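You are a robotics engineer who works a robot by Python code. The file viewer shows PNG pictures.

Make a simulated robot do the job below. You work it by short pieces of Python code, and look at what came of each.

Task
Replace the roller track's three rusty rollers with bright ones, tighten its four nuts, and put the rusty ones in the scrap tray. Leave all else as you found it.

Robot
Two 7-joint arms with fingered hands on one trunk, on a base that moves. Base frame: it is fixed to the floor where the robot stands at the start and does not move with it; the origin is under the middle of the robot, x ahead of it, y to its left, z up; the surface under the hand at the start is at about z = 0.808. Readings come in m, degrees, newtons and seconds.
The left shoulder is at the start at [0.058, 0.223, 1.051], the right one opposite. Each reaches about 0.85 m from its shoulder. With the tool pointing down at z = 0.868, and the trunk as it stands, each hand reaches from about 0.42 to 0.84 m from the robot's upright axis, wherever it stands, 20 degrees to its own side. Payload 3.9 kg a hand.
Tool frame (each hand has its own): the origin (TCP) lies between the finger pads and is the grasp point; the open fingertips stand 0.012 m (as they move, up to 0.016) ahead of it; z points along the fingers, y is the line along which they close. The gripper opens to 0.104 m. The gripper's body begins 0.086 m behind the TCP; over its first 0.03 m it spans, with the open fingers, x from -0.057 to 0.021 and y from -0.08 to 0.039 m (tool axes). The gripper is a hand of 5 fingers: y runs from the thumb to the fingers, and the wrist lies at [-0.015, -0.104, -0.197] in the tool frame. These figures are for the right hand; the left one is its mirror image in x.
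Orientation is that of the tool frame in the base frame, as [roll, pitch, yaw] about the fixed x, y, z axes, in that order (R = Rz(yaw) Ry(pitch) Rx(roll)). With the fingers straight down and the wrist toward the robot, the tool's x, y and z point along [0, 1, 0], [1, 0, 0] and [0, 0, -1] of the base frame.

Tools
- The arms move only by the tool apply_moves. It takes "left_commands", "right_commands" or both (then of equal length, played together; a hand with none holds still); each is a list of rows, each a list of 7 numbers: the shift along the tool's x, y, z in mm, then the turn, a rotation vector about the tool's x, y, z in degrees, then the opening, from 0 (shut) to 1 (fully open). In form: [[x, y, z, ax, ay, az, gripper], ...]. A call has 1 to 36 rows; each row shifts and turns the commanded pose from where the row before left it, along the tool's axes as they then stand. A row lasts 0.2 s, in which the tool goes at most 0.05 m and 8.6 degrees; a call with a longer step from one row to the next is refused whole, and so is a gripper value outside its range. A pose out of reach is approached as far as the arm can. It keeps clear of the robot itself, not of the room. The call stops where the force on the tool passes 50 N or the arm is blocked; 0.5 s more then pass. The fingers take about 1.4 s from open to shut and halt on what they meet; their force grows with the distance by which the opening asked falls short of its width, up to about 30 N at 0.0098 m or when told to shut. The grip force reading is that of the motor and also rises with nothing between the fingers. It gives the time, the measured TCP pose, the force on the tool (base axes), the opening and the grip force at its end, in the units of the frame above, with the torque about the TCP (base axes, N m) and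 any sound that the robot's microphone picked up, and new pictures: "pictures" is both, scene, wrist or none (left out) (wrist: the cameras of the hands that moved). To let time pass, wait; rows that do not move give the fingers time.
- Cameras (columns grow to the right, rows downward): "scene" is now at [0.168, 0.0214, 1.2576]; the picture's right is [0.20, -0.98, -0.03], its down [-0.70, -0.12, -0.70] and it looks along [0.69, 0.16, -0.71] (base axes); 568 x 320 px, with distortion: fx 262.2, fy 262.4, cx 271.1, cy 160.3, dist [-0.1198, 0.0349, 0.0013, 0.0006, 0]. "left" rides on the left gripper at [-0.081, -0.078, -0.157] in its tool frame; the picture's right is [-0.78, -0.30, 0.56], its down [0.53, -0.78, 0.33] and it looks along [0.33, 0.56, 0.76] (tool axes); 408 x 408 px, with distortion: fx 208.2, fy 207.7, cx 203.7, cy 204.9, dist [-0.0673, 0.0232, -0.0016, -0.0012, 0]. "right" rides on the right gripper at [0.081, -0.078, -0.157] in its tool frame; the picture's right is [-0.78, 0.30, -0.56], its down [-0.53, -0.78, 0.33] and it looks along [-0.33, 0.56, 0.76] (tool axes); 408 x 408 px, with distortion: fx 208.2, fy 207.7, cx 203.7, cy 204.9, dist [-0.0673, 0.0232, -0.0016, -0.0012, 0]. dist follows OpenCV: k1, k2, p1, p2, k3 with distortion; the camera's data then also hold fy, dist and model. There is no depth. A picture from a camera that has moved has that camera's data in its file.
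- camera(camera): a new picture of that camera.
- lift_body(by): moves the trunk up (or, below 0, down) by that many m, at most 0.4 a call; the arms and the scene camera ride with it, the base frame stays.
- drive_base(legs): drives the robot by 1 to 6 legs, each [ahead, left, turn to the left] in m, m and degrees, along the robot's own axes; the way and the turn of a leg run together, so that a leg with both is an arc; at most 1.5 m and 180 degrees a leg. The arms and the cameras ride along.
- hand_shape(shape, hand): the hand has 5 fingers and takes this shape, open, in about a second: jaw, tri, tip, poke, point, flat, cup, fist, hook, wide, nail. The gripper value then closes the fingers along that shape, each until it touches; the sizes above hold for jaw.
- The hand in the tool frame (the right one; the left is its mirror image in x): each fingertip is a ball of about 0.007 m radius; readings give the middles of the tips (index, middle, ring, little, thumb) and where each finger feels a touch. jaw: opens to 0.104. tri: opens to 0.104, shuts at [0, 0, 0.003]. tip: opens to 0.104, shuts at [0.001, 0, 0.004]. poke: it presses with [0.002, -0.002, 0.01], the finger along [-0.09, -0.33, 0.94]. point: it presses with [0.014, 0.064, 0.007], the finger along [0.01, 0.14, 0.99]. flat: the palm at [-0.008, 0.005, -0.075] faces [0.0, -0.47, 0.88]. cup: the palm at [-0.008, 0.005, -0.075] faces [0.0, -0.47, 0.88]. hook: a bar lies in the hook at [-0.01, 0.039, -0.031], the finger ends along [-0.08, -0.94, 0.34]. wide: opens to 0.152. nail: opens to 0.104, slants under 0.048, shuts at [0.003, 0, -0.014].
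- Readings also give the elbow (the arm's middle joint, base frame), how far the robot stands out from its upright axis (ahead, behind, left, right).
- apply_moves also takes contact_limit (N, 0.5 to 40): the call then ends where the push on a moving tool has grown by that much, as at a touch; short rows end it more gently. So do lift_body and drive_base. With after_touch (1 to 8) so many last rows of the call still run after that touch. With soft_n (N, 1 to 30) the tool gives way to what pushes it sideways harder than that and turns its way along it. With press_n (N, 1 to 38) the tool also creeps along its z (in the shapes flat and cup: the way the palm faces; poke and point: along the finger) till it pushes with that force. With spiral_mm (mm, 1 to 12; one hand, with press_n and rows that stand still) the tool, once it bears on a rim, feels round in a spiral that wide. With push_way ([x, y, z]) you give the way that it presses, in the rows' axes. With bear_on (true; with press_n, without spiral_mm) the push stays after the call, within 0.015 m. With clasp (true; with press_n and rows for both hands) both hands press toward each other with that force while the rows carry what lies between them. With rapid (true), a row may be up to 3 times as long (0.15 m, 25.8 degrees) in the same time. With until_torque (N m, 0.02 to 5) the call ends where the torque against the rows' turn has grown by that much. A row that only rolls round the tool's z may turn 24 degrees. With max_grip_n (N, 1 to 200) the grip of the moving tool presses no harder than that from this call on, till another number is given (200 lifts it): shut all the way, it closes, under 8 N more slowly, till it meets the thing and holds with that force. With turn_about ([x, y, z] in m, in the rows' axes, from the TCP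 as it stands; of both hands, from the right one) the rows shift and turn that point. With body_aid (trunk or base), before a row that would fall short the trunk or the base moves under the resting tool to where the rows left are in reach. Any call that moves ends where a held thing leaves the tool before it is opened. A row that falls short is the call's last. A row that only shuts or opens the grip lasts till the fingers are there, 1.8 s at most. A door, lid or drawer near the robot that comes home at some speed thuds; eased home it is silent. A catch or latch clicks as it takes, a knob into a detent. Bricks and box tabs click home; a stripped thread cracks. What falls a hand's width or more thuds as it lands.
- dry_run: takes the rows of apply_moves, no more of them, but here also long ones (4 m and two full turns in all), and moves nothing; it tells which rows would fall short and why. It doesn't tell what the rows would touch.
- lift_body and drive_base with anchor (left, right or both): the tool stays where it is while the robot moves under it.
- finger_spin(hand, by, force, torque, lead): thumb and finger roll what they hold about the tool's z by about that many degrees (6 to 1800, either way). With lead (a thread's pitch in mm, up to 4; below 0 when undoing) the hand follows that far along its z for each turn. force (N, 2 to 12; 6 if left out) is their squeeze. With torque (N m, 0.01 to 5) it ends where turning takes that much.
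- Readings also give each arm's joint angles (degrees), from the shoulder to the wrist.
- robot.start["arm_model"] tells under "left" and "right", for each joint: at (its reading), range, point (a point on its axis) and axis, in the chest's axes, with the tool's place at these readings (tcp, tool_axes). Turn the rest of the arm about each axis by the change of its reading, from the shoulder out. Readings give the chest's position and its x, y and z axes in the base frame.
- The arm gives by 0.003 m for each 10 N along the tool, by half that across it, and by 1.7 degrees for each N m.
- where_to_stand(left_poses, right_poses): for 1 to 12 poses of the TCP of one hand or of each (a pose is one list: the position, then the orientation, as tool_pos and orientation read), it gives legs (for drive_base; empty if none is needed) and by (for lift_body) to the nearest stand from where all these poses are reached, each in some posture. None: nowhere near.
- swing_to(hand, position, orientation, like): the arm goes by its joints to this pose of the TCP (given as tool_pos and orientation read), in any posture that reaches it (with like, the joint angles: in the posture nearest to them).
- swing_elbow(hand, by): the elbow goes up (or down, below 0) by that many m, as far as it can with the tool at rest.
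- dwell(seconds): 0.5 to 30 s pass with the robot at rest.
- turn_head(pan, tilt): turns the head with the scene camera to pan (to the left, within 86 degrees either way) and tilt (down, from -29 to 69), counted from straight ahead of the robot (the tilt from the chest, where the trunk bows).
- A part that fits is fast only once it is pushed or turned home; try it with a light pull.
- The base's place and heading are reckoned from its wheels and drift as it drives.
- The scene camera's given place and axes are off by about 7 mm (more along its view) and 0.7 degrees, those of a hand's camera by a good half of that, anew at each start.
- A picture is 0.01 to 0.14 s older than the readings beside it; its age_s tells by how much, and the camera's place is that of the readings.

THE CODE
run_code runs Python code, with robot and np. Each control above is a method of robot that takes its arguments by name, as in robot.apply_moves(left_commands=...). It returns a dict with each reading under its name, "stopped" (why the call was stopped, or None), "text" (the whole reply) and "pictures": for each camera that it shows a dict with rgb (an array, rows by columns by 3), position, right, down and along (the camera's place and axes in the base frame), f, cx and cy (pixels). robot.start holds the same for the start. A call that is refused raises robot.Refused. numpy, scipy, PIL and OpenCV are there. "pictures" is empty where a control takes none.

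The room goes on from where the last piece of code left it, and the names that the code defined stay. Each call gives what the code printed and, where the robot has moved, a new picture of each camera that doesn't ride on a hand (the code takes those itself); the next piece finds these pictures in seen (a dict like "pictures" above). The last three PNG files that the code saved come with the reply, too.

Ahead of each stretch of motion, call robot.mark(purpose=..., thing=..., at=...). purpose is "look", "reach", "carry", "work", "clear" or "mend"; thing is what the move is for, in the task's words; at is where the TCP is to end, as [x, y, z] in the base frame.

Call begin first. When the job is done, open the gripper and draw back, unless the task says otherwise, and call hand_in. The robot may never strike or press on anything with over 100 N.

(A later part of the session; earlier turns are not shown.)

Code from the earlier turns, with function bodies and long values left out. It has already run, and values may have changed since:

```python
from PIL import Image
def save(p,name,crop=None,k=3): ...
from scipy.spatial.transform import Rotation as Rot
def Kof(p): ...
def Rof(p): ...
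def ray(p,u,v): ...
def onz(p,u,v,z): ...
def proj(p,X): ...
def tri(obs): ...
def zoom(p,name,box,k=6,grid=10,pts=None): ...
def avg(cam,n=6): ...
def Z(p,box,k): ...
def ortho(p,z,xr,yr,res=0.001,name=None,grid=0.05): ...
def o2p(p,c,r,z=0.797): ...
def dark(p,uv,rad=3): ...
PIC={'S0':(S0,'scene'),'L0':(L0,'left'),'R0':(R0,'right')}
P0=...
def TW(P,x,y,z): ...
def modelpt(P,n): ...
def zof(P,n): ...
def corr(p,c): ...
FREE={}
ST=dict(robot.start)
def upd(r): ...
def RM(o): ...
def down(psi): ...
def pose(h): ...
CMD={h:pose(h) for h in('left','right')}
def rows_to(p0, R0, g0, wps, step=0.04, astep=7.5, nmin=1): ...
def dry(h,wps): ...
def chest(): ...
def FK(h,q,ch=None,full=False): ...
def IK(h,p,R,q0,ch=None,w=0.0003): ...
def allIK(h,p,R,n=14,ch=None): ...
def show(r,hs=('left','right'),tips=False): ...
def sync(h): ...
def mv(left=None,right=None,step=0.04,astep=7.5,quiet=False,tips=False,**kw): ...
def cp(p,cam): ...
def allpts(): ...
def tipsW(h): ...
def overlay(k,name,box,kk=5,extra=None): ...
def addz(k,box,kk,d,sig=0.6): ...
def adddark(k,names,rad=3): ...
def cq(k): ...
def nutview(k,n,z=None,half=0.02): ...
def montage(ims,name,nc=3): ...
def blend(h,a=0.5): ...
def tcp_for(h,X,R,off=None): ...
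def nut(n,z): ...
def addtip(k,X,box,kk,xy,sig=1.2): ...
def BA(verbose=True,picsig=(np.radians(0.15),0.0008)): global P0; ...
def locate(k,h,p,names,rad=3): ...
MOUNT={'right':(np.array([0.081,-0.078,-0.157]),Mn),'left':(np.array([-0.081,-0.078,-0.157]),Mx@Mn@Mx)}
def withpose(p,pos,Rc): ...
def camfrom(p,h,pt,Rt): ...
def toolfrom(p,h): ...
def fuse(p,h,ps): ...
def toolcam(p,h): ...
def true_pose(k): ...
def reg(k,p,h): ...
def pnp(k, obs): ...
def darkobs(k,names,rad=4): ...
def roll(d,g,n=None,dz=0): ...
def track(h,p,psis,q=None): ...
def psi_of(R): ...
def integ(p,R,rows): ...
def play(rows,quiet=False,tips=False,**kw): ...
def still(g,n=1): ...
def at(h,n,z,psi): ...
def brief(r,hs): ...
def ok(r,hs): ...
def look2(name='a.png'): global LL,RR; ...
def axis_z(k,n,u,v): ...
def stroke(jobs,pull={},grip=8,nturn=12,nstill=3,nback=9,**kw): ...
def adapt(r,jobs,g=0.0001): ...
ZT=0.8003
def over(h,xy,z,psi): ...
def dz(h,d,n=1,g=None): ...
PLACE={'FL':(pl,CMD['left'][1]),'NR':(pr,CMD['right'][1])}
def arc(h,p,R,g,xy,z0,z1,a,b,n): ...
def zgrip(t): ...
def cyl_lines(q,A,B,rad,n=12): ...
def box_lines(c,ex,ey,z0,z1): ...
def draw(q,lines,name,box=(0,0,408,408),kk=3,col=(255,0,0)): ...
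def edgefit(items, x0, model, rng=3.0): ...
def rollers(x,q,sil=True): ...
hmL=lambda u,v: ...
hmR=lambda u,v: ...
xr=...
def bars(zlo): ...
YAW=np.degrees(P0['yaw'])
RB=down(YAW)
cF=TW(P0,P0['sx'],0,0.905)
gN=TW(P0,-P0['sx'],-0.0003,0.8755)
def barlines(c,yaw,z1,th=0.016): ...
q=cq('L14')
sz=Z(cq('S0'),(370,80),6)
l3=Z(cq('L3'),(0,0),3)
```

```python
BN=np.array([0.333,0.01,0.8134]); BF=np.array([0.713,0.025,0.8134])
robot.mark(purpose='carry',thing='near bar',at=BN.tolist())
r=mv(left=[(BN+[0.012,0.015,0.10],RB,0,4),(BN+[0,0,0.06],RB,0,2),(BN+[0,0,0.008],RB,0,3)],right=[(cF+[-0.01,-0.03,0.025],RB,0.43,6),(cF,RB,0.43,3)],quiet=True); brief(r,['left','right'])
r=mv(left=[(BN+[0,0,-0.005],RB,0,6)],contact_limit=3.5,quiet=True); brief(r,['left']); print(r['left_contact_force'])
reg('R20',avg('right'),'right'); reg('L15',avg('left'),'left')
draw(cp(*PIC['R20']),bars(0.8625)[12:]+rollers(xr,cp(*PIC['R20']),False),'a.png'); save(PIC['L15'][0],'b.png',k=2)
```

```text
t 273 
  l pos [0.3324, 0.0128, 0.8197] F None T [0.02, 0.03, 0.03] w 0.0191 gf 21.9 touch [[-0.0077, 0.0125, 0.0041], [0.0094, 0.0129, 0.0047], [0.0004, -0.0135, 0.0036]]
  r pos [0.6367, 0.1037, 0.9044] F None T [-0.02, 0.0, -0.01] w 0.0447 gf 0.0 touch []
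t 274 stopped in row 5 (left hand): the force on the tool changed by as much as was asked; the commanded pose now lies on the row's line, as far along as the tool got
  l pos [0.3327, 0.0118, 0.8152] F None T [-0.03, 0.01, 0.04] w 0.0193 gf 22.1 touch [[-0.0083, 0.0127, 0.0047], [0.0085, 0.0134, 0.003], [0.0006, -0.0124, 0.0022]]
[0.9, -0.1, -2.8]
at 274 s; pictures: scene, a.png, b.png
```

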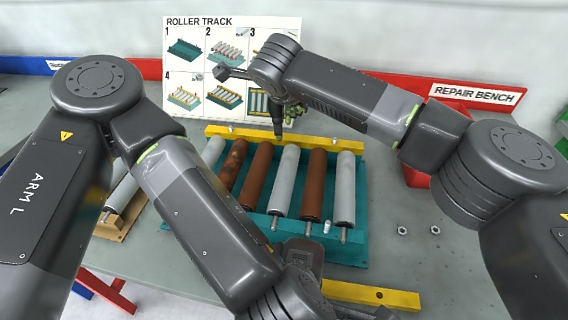

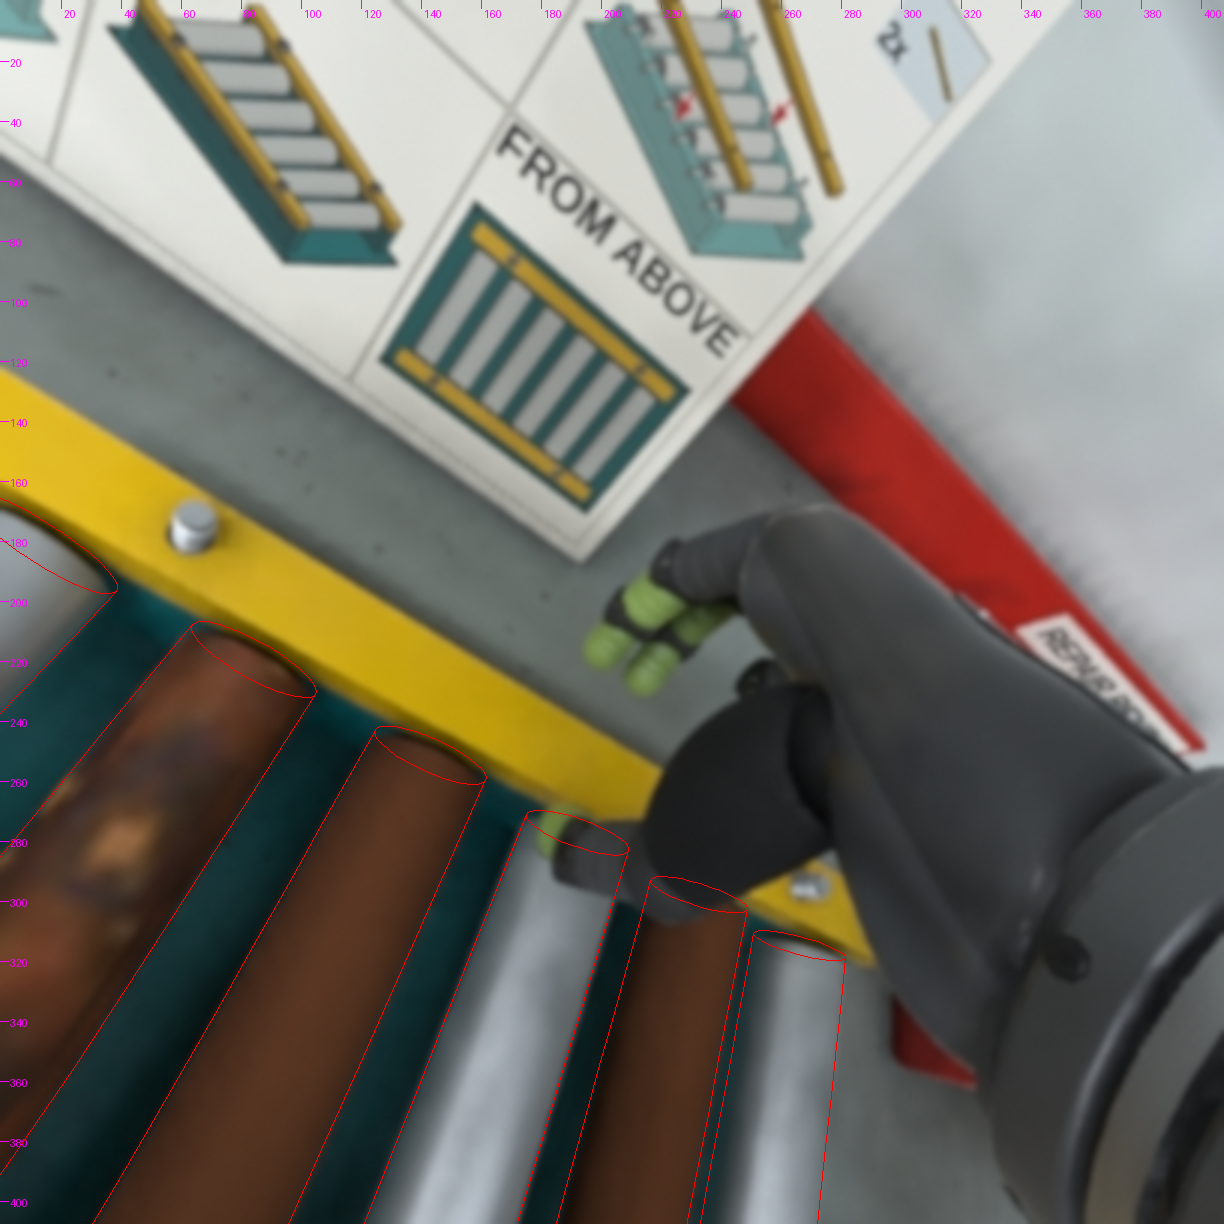

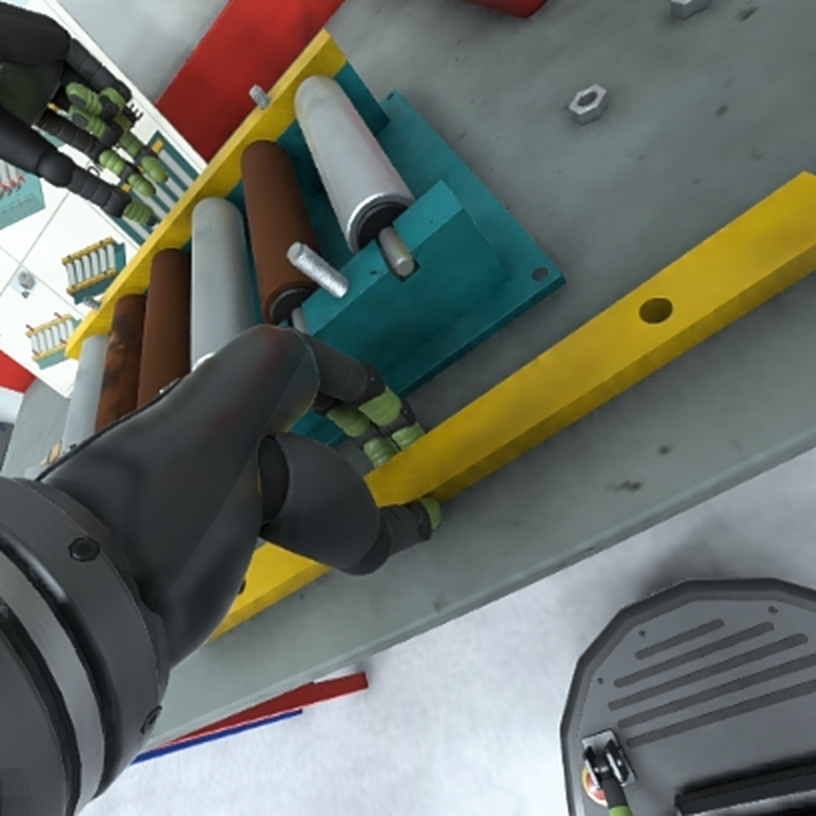

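```python
q=cp(*PIC['R20']); zs=0.8905
o=[(np.array([*modelpt(P0,'FL')[:2],zs]),196/3-.5,518/3-.5,0.6),(FREE['sh_r'],582/3-.5,561/3-.5,0.8)]
print(pnp('R20',o),true_pose('R20')[0],CMD['right'][0])
CMD['right']=(true_pose('R20')[0],CMD['right'][1])
pl=CMD['left'][0]+[0,0,-0.0012]; PLACE['BN']=(pl,RB)
gF=TW(P0,P0['sx'],0,0.8755)
robot.mark(purpose='reach',thing='far bar',at=gF.tolist())
r=mv(left=[(pl,None,0,1),(pl,None,0.40,1),(pl+[0,0,0.05],None,0.40,2),(pl+[0.012,0.02,0.115],None,0.4,2)],right=[(gF+[0,0,0.022],RB,0.43,1),(gF+[0,0,0.022],RB,0.43,1),(gF,RB,0.43,3),(gF,RB,0.43,1),(gF,RB,0,1),(gF,RB,0,2)],max_grip_n=22,tips=True)
reg('R21',avg('right'),'right'); draw(cp(*PIC['R21']),[*bars(0.8625)[:12]],'a.png')
```

```text
[[-0.1, -0.6], [-0.1, 1.0]] [0.6371 0.1039 0.9044] [0.6368 0.1054 0.905 ]
t 278.8 stopped: None
left tool_pos=[0.3457, 0.0315, 0.9276] orientation=[179.9, -0.2, 88.3] contact_force=[1.2, -0.3, -0.1] torque=[-0.01, -0.02, 0.04] grip_width=0.0415 grip_force=0.0
  tips [[-0.0091, 0.0278, 0.0043], [0.0091, 0.0274, 0.0044], [0.0251, -0.007, -0.056], [0.0361, -0.0084, -0.0621], [-0.0004, -0.0286, 0.0037]] q [124.1, 22.3, -91.8, 138.4, 77.0, -93.7, 114.5]
right tool_pos=[0.636, 0.1048, 0.8752] orientation=[-179.7, 0.1, 88.4] contact_force=[1.9, 0.1, 0.7] torque=[0.02, -0.04, -0.01] grip_width=0.0193 grip_force=21.9
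  tips [[0.0092, 0.017, 0.0041], [-0.0089, 0.0167, 0.0043], [-0.0248, -0.0072, -0.0623], [-0.0364, -0.0072, -0.0679], [0.0003, -0.0178, 0.0027]] q [99.3, -5.6, -84.8, 59.0, 53.3, -79.7, 67.9]
  | left_mean force: [-0.21, -0.01, 0.4]
  | right_mean force: [2.06, -0.17, 0.12]
  | right_touch: [[0.0095, 0.0119, 0.0041], [-0.0089, 0.0115, 0.0042], -, -, [-0.0002, -0.0142, 0.0019]]
  | left joints allow a turn about the tool's z of: [160.0, -120.0]
  | right joints allow a turn about the tool's z of: [30.0, -80.0]
at 279 s; pictures: scene, a.png
```

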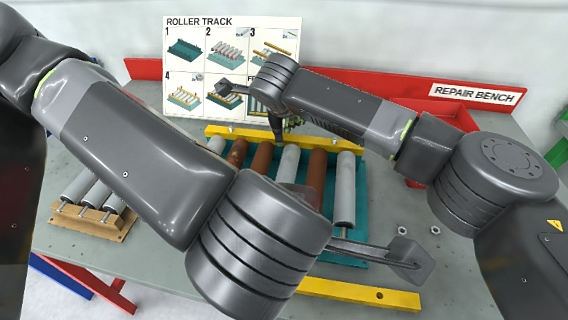

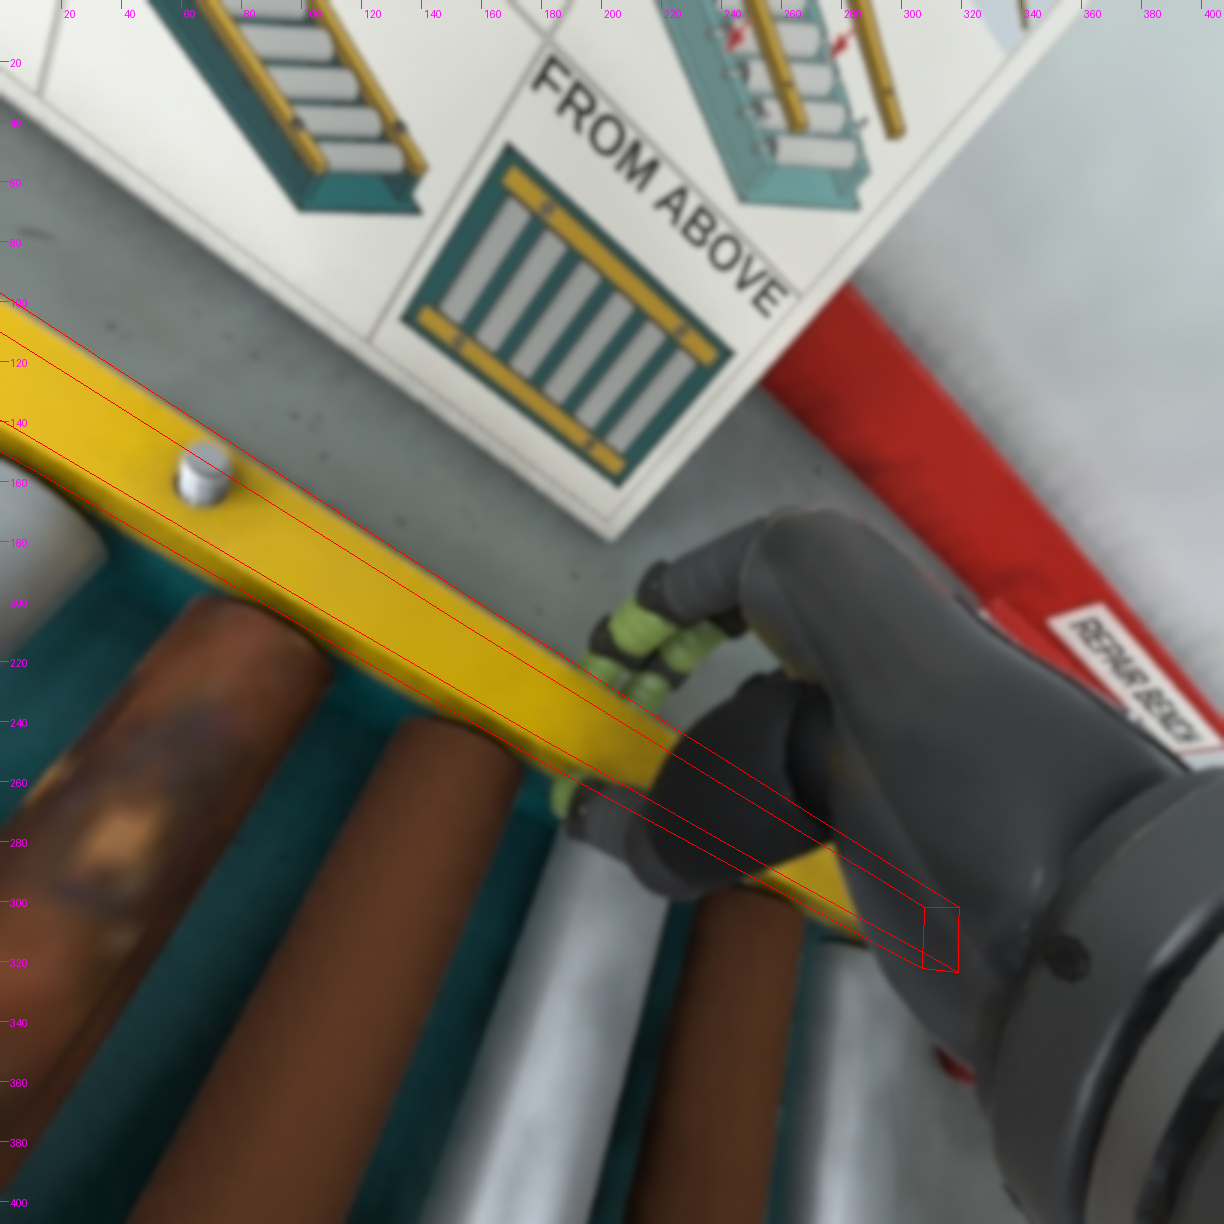

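```python
robot.mark(purpose='carry',thing='far bar',at=(gF+[0,0,0.045]).tolist())
r=mv(right=[(gF+[0.0003,0,0.03],RB,0,6),(gF+[0,0,0.045],RB,0,2)],contact_limit=18,quiet=True); brief(r,['right']); print(r['right_contact_force'])
reg('R22',avg('right'),'right'); save(PIC['R22'][0],'b.png',k=2)
l0=Z(cq('L0'),(190,80),6); s0=Z(cq('S0'),(35,120),8); l11=Z(cq('L11'),(0,0),3)
E={}
for n,o in {'n1':[l0(650,1250),s0(550,803),l11(657,1115)],'n2':[l0(474,1323),s0(367,758),l11(542,1150)],'n3':[l0(303,1390),s0(197,713),l11(442,1182)],
 'f1':[l0(346,655),s0(998,192)],'f2':[l0(219,737),s0(838,170)],'f3':[l0(101,812),s0(692,151)]}.items(): E[n],e=tri(o); print(n,E[n],e)
def spare(x,q,sil=True):
    y0,yaw,pitch,za=x; out=[]; d=np.array([np.cos(yaw),np.sin(yaw),0])
    for i in range(3):
        c=np.array([0.487,y0+i*pitch,za]); Ls=cyl_lines(q,c-d*(0.08 if sil else 0.0925),c+d*(0.08 if sil else 0.0925),0.02); out+=Ls[:2] if sil else Ls
    return out
xs=edgefit([(cq('S0'),None),(cq('L0'),lambda u,v:u<228 and v>270),(cq('L11'),lambda u,v:v<305 and u<222),(cq('L1'),None)],[(E['n1'][1]+E['f1'][1])/2,-0.023,(E['n3'][1]-E['n1'][1])/2,E['n1'][2]],spare); print(xs)
draw(cq('L0'),spare(xs,cq('L0'),False),'a.png',(180,160,340,330),6)
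```

```text
t 281 
  r pos [0.6357, 0.1059, 0.919] F None T [0.02, 0.01, 0.0] w 0.0198 gf 22.1 touch [[0.0079, 0.012, 0.0037], [-0.0096, 0.0113, 0.0037], [-0.0002, -0.0131, 0.0018]]
[0.5, 0.5, -4.7]
n1 [0.3646 0.431  0.837 ] [0.4, 0.8, 0.7]
n2 [0.3656 0.4908 0.8386] [0.3, 0.4, 0.4]
n3 [0.3672 0.5539 0.8386] [1.1, 1.4, 1.5]
f1 [0.6019 0.424  0.84  ] [0.2, 0.2]
f2 [0.6021 0.4854 0.8417] [0.0, 0.0]
f3 [0.6049 0.5477 0.8402] [0.2, 0.2]
n 186 med 0.25
[ 0.4278 -0.021   0.0616  0.8349]
at 281 s; pictures: scene, b.png, a.png
```

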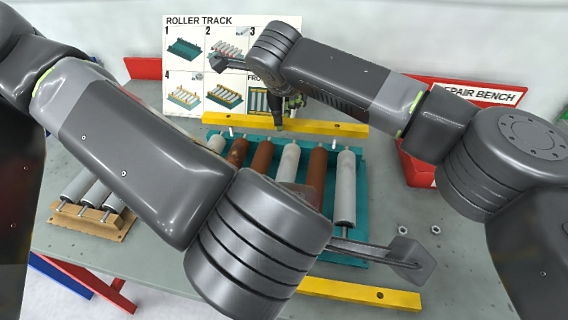

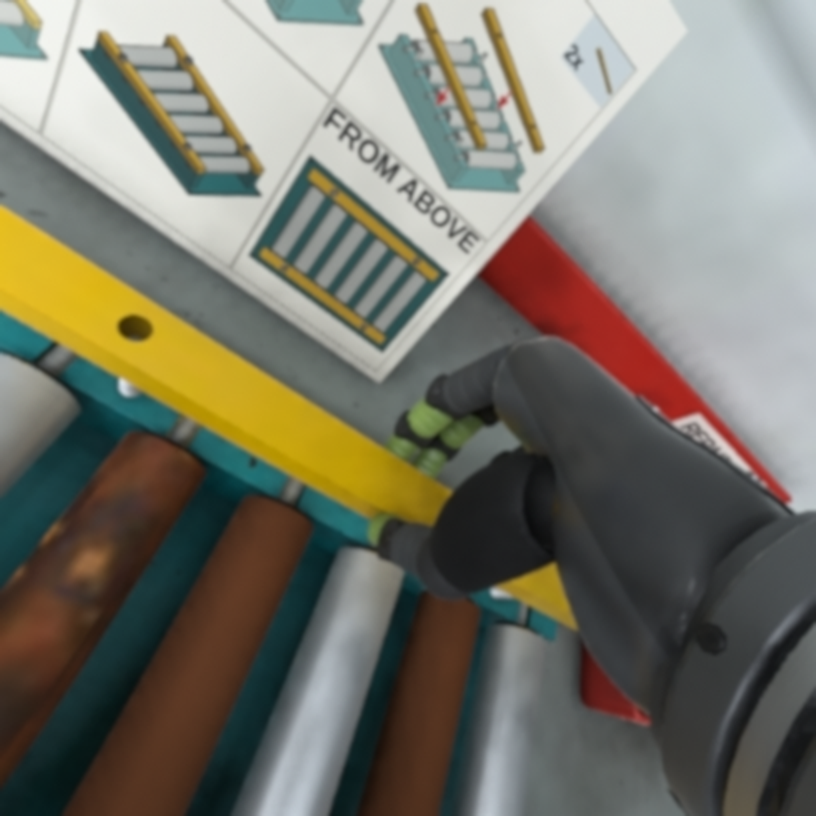

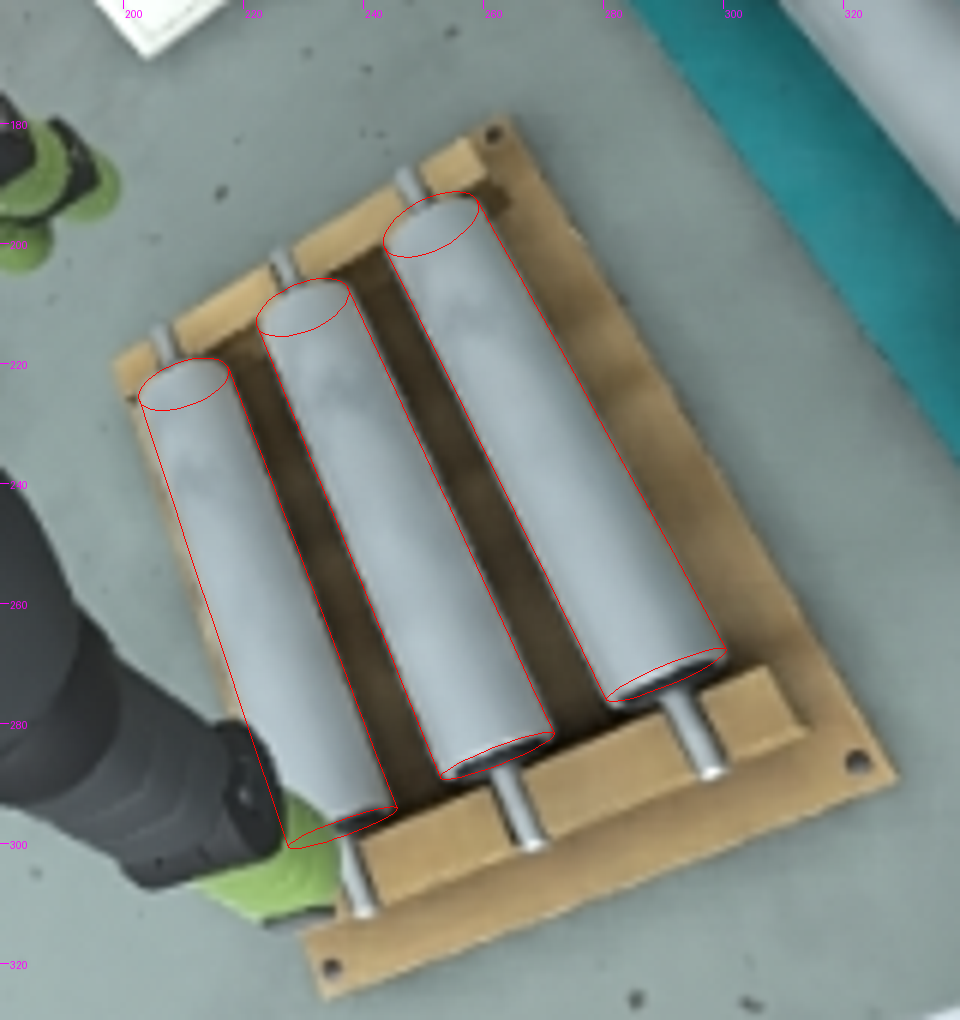

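```python
RYAW=-1.3
def sparec(i,z): return np.array([0.4845,0.4279+i*0.0617,0])+np.array([0.0014*i,0,z])
RLr=down(-90+RYAW)
robot.mark(purpose='carry',thing='far bar',at=BF.tolist())
r=mv(right=[(BF+[-0.004,0.005,0.10],RB,0,5),(BF+[0,0,0.06],RB,0,3),(BF+[0,0,0.008],RB,0,4)],
     left=[((0.42,0.15,0.95),down(-25),0.45,4),((0.47,0.35,0.94),down(-70),0.45,6),(sparec(0,0.895),RLr,0.45,4)],quiet=True); brief(r,['left','right'])
r=mv(right=[(BF+[0,0,-0.005],RB,0,6)],contact_limit=3.5,quiet=True); brief(r,['right']); print(r['right_contact_force'])
reg('R23',avg('right'),'right'); reg('L16',avg('left'),'left')
print(pnp('L16',darkobs('L16',['D','E','F','rfr','rnr','hfl','hnl','rnl'],3)),true_pose('L16')[0],CMD['left'][0])
draw(cq('L16'),spare(xs,cq('L16'),False)+rollers(xr,cq('L16'),False),'a.png'); save(PIC['R23'][0],'b.png',k=2)
```

```text
t 284 
  l pos [0.4831, 0.4293, 0.895] F None T [-0.01, -0.02, 0.01] w 0.0453 gf 0.0 touch []
  r pos [0.713, 0.0245, 0.8209] F None T [-0.01, 0.01, -0.02] w 0.0198 gf 21.8 touch [[0.0078, 0.0117, 0.0036], [-0.0102, 0.0112, 0.0042], [0.0, -0.0141, 0.0018]]
t 286 stopped in row 5 (right hand): the force on the tool changed by as much as was asked; the commanded pose now lies on the row's line, as far along as the tool got
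  r pos [0.7114, 0.024, 0.8147] F None T [0.01, -0.01, -0.03] w 0.0199 gf 22.4 touch [[0.0085, 0.0118, 0.0043], [-0.0089, 0.0111, 0.0043], [-0.0002, -0.0135, 0.0022]]
[-0.4, -0.4, -3.4]
[[0.0, 0.0], [0.1, 0.2], [-0.0, -0.6]] [0.4831 0.4283 0.895 ] [0.4845 0.4279 0.895 ]
at 286 s; pictures: scene, a.png, b.png
```

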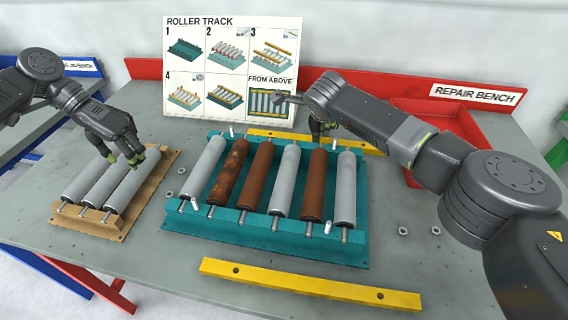

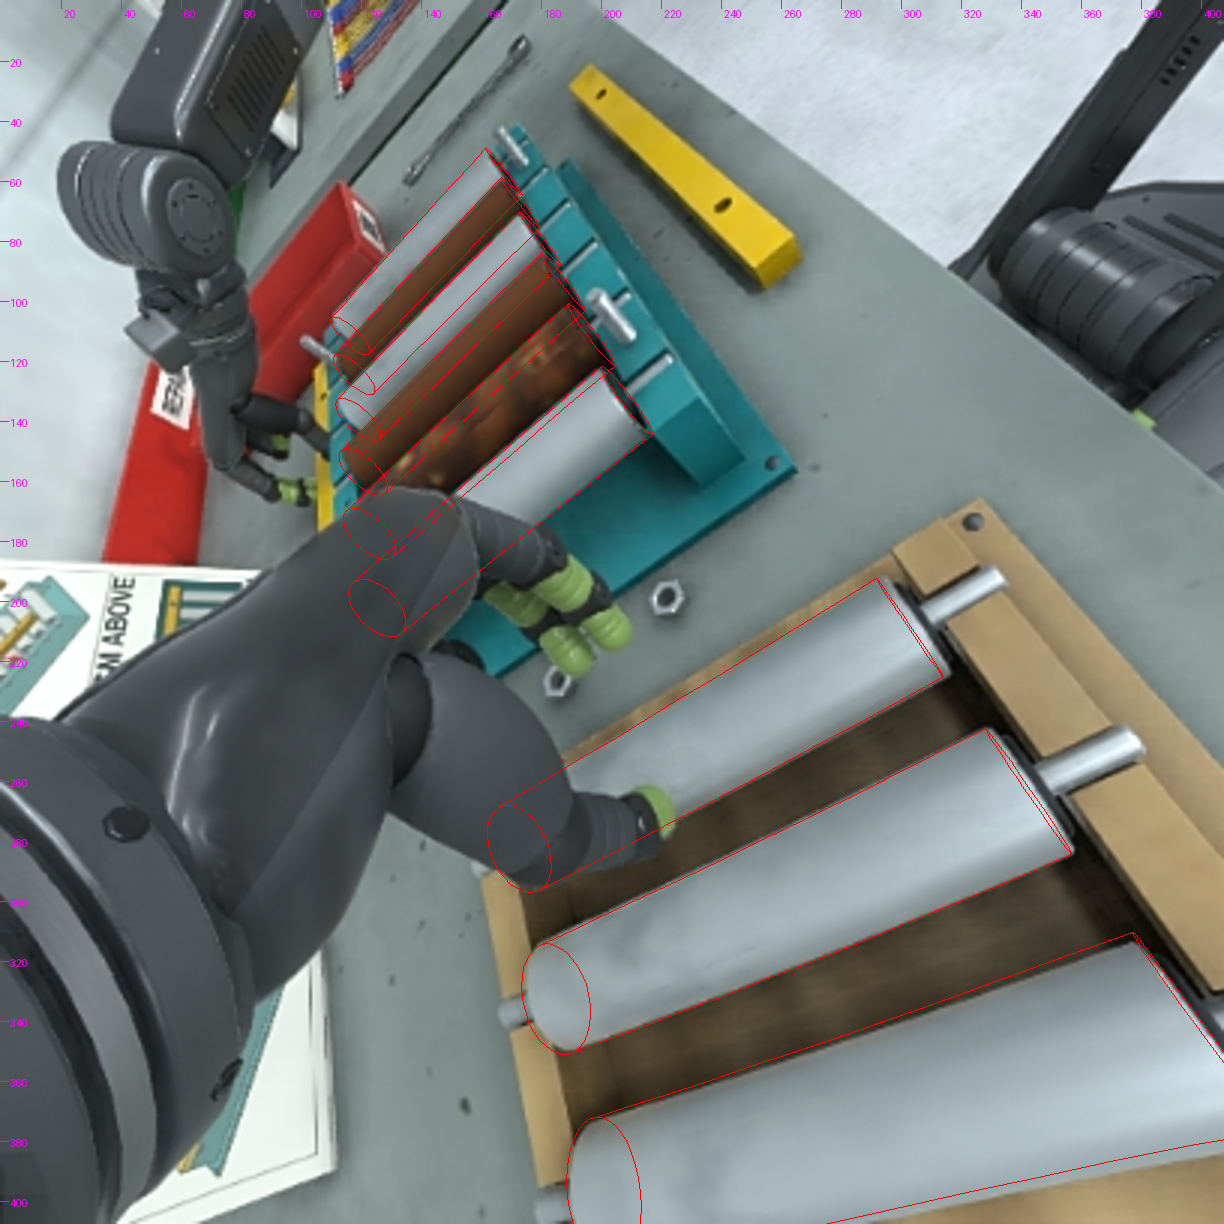

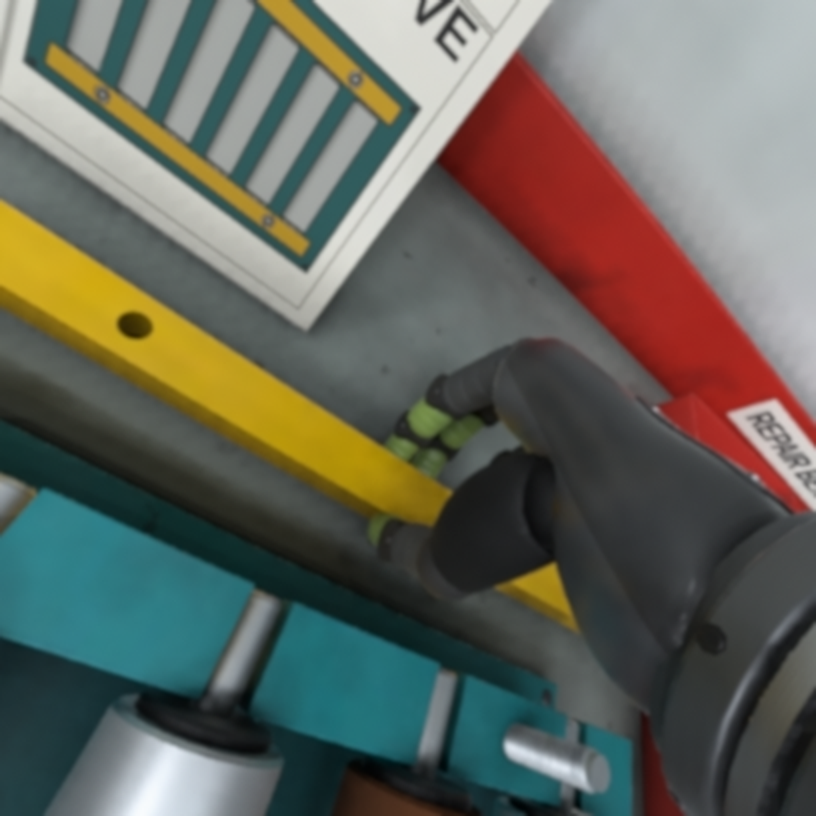

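```python
def Rx(d): return Rot.from_euler('x',d,degrees=True).as_matrix()
def Ry(d): return Rot.from_euler('y',d,degrees=True).as_matrix()
def Rz(d): return Rot.from_euler('z',d,degrees=True).as_matrix()
def Rrus(yaw,beta,gam): return Rz(yaw)@Rx(-gam)@Ry(-beta)@down(90)
def rolc(i,z=0.8551): return TW(P0,0,(3.5-i)*0.0621,z)
q0=np.array([90,20,-70,80,95,-70,-30.])
for beta in(25,30,35):
    print('beta',beta)
    for n,p,R in [('r2',rolc(2),Rrus(YAW,beta,0)),('r5',rolc(5),Rrus(YAW,beta,0)),('t1',(0.735,-0.36,0.826),Rrus(3,beta,18)),('t2',(0.732,-0.305,0.826),Rrus(3,beta,10)),('t3',(0.73,-0.25,0.826),Rrus(3,beta,0)),('t1hi',(0.735,-0.36,0.90),Rrus(3,beta,18))]:
        p=np.array(p); q,e,a,el=IK('right',p,R,q0,w=0.0001); print('  ',n,q.round(0),round(e,4),el.round(2),'cam',(p+R@MOUNT['right'][0]).round(3))
```

```text
beta 25
   r2 [ 93.  -2. -83.  79.  65. -55. -13.] 0.0 [ 0.38 -0.19  1.01] cam [0.387 0.127 0.963]
   r5 [ 85.  29. -74. 105.  69. -59. -22.] 0.0 [ 0.35 -0.37  0.98] cam [ 0.383 -0.059  0.963]
   t1 [  96.   20.  -59.    7.   87.  -77. -121.] 0.002 [ 0.37 -0.32  1.04] cam [ 0.598 -0.408  0.953]
   t2 [  91.   22.  -51.   20.   85.  -78. -112.] 0.0 [ 0.37 -0.33  1.02] cam [ 0.595 -0.37   0.946]
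   t3 [  87.   22.  -46.   26.   90.  -77. -107.] 0.0 [ 0.36 -0.33  1.  ] cam [ 0.595 -0.335  0.934]
   t1hi [ 103.   20.  -64.    7.   89.  -82. -118.] 0.003 [ 0.37 -0.32  1.08] cam [ 0.598 -0.408  1.027]
beta 30
   r2 [ 94.  -1. -87.  83.  59. -53.  -8.] 0.0 [ 0.38 -0.2   1.02] cam [0.378 0.127 0.951]
   r5 [ 83.  30. -73. 108.  62. -59. -20.] 0.0 [ 0.34 -0.37  0.97] cam [ 0.374 -0.059  0.951]
   t1 [  90.   28.  -55.   27.   85.  -74. -115.] 0.0 [ 0.35 -0.36  1.01] cam [ 0.589 -0.412  0.941]
   t2 [  86.   29.  -53.   35.   89.  -74. -108.] 0.0 [ 0.35 -0.37  0.99] cam [ 0.587 -0.373  0.934]
   t3 [  82.   27.  -46.   38.   91.  -73. -104.] 0.0 [ 0.35 -0.36  0.97] cam [ 0.586 -0.336  0.921]
   t1hi [  98.   28.  -60.   26.   87.  -80. -113.] 0.0 [ 0.36 -0.36  1.05] cam [ 0.589 -0.412  1.015]
beta 35
   r2 [ 90.  -1. -84.  86.  49. -56.  -7.] 0.0 [ 0.38 -0.2   1.  ] cam [0.371 0.127 0.937]
   r5 [ 82.  30. -74. 112.  55. -58. -19.] 0.0 [ 0.34 -0.37  0.97] cam [ 0.366 -0.059  0.937]
   t1 [  85.   33.  -54.   38.   86.  -71. -114.] 0.0 [ 0.34 -0.39  0.99] cam [ 0.581 -0.417  0.928]
   t2 [  82.   32.  -51.   44.   88.  -70. -107.] 0.0 [ 0.33 -0.39  0.98] cam [ 0.579 -0.376  0.92 ]
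   t3 [  78.   30.  -45.   47.   92.  -68. -104.] 0.0 [ 0.33 -0.37  0.96] cam [ 0.578 -0.336  0.908]
   t1hi [  94.   34.  -59.   38.   89.  -76. -111.] 0.0 [ 0.34 -0.39  1.04] cam [ 0.581 -0.417  1.002]
at 286 s; pictures: none, as the robot has not moved
```

```python
CMD['left']=(true_pose('L16')[0],CMD['left'][1])
pr=CMD['right'][0]+[0,0,-0.001]; PLACE['BF']=(pr,RB)
RG=Rrus(YAW,30,0); TIPC=np.array([0,-0.0003,0.0035])
def rgrip(i,up=0): return rolc(i,0.8551+up)-RG@TIPC
g1=sparec(0,0.8349)-RLr@TIPC
robot.mark(purpose='reach',thing='first rusty roller and first bright roller',at=rgrip(2,0.05).tolist())
r=mv(right=[(pr,None,0,1),(pr,None,0.40,1),(pr+[0,0,0.05],None,0.40,2),(pr+[-0.01,0.005,0.12],None,0.44,2),(rgrip(2,0.085)+[0.02,-0.02,0],RG,0.47,13),(rgrip(2,0.045),RG,0.47,2)],
     left=[(g1+[0,0,0.04],RLr,0.47,1),(g1+[0,0,0.04],RLr,0.47,1),(g1,RLr,0.47,5),(g1,RLr,0.47,1),(g1,RLr,0,1)],max_grip_n=22,tips=True)
reg('R24',avg('right'),'right'); reg('L17',avg('left'),'left')
print(pnp('L17',darkobs('L17',['D','E','F','rfr','rnr','hfl','hnl','rnl'],3)),true_pose('L17')[0],CMD['left'][0])
draw(cq('L17'),spare(xs,cq('L17'),False),'a.png'); q=cp(*PIC['R24']); draw(q,rollers(xr,q,False),'b.png'); print(CMD['right'][0])
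```

```text
t 292.2 stopped: None
left tool_pos=[0.4839, 0.4265, 0.8382] orientation=[180.0, -0.2, -1.1] contact_force=[1.0, 0.3, -0.2] torque=[0.03, 0.0, 0.01] grip_width=0.0313 grip_force=21.7
  tips [[-0.0079, 0.0229, 0.0045], [0.0098, 0.0231, 0.0042], [0.025, -0.0044, -0.0667], [0.0373, -0.0065, -0.0709], [0.0013, -0.0253, 0.0028]] q [97.8, 68.7, -89.8, 70.9, 126.8, -87.8, -90.1]
right tool_pos=[0.5288, 0.2005, 0.9027] orientation=[-179.9, 29.9, 178.6] contact_force=[-0.4, 0.3, 0.4] torque=[0.02, 0.0, 0.01] grip_width=0.0477 grip_force=0.0
  tips [[0.0081, 0.0311, 0.0036], [-0.0093, 0.0318, 0.0038], [-0.025, -0.0065, -0.0564], [-0.0359, -0.0078, -0.0623], [-0.0001, -0.032, 0.0033]] q [102.6, -0.2, -88.0, 83.5, 67.0, -52.6, -6.8]
  | left_touch: [[-0.0077, 0.0192, 0.0039], [0.0087, 0.0192, 0.0046], -, -, [0.0013, -0.0207, 0.0032]]
  | left joints allow a turn about the tool's z of: [90.0, -240.0]
  | right joints allow a turn about the tool's z of: [110.0, -60.0]
[[-0.0, 0.1], [0.2, 0.5], [-0.4, -0.6]] [0.484  0.427  0.8386] [0.4845 0.4276 0.8384]
[0.5272 0.2016 0.9031]
at 292 s; pictures: scene, a.png, b.png
```

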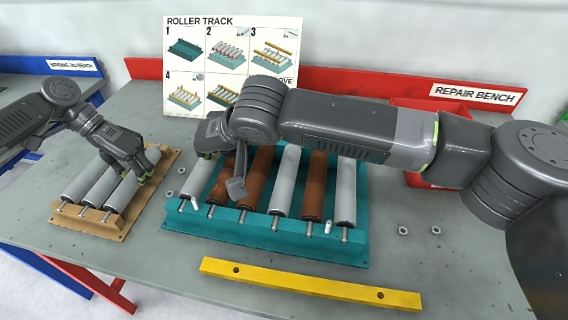

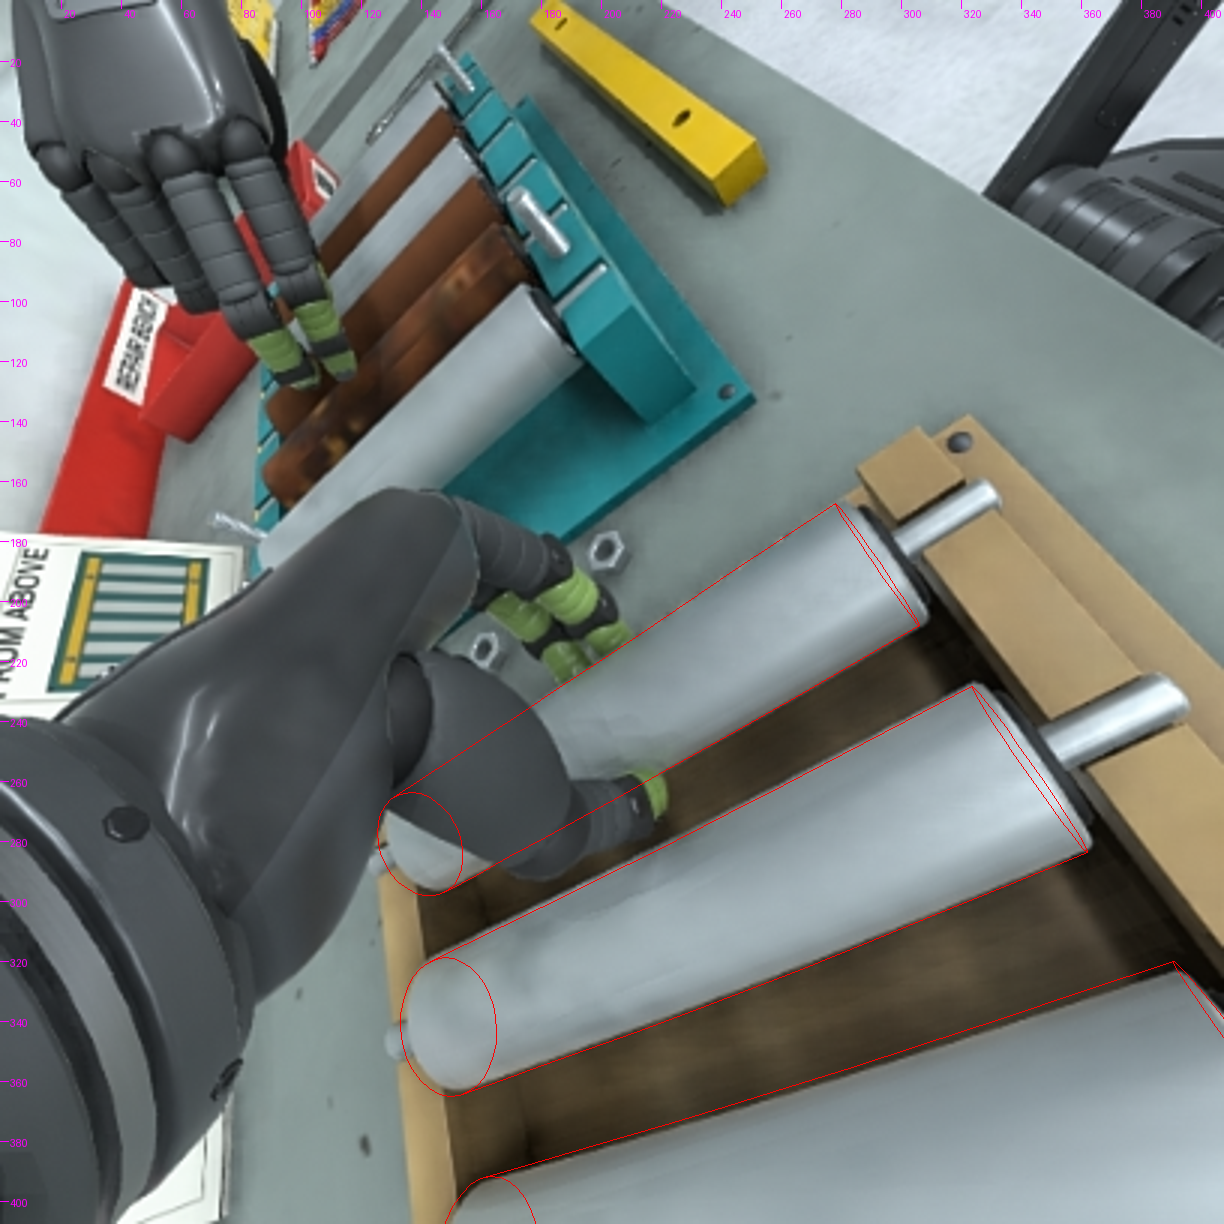

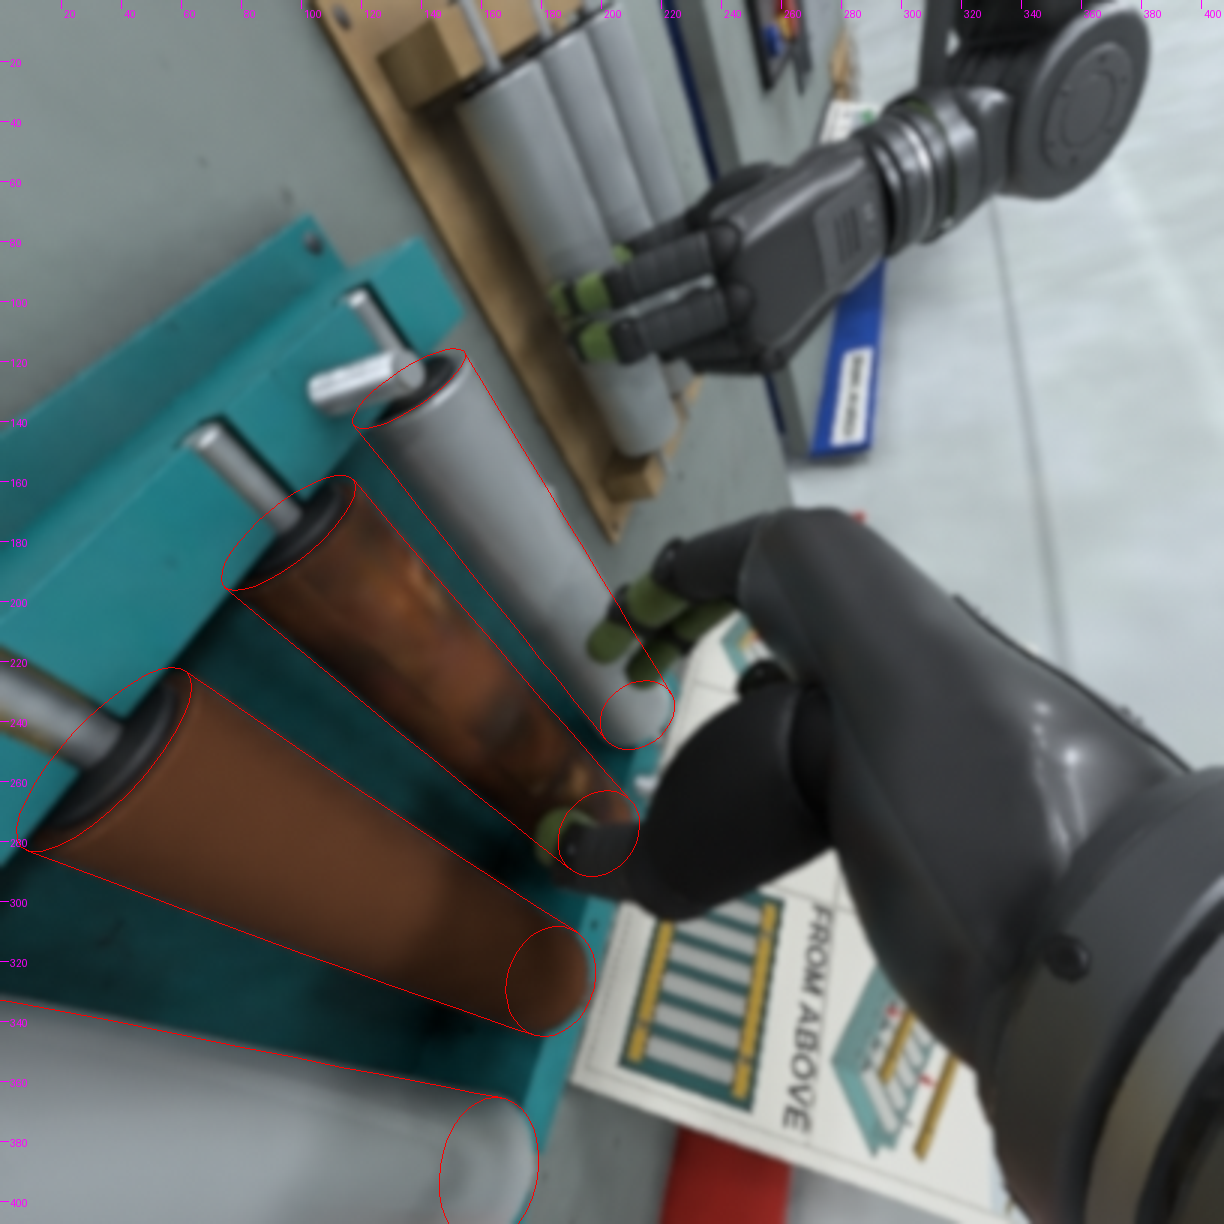

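```python
CMD['right']=(0.5*CMD['right'][0]+0.5*toolfrom(PIC['R24'][0],'right')[0],CMD['right'][1])
robot.mark(purpose='reach',thing='first rusty roller',at=rgrip(2).tolist())
r=mv(right=[(rgrip(2,0.03),RG,0.46,1),(rgrip(2),RG,0.46,3),(rgrip(2),RG,0.46,1),(rgrip(2),RG,0,1),(rgrip(2),RG,0,1)],max_grip_n=22,quiet=True); brief(r,['right'])
if 0.028<r['right_grip_width']<0.04 and not r['stopped']:
    robot.mark(purpose='carry',thing='first rusty roller and first bright roller',at=rgrip(2,0.075).tolist())
    r=mv(right=[(rgrip(2,0.02),RG,0,3),(rgrip(2,0.075),RG,0,3),(rgrip(2,0.075),RG,0,2)],left=[(g1+[0,0,0.015],RLr,0,3),(g1+[0,0,0.095],RLr,0,3)],quiet=True); brief(r,['left','right'])
reg('R25',avg('right'),'right'); reg('L18',avg('left'),'left')
montage([Image.fromarray(PIC[k][0]['rgb']).resize((816,816),Image.BICUBIC) for k in('L18','R25')],'a.png')
```

```text
t 295 
  r pos [0.5263, 0.2022, 0.8593] F [-0.14, -1.21, 1.6] T [0.04, -0.03, 0.02] w 0.0304 gf 22.3 touch [[0.008, 0.0179, 0.003], [-0.0088, 0.0172, 0.0042], [-0.0001, -0.022, 0.0048]]
t 297 
  l pos [0.484, 0.4269, 0.9345] F [0.0, 0.03, -3.63] T [0.02, 0.01, -0.01] w 0.0308 gf 22.0 touch [[-0.0074, 0.019, 0.0049], [0.0086, 0.0186, 0.0039], [0.0007, -0.0201, 0.0024]]
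  r pos [0.5262, 0.2017, 0.9337] F [0.14, 0.16, -3.67] T [-0.01, -0.01, -0.02] w 0.0297 gf 21.5 touch [[0.0076, 0.0179, 0.0027], [-0.0085, 0.017, 0.0038], [0.0009, -0.0221, 0.0037]]
at 297 s; pictures: scene, a.png
```

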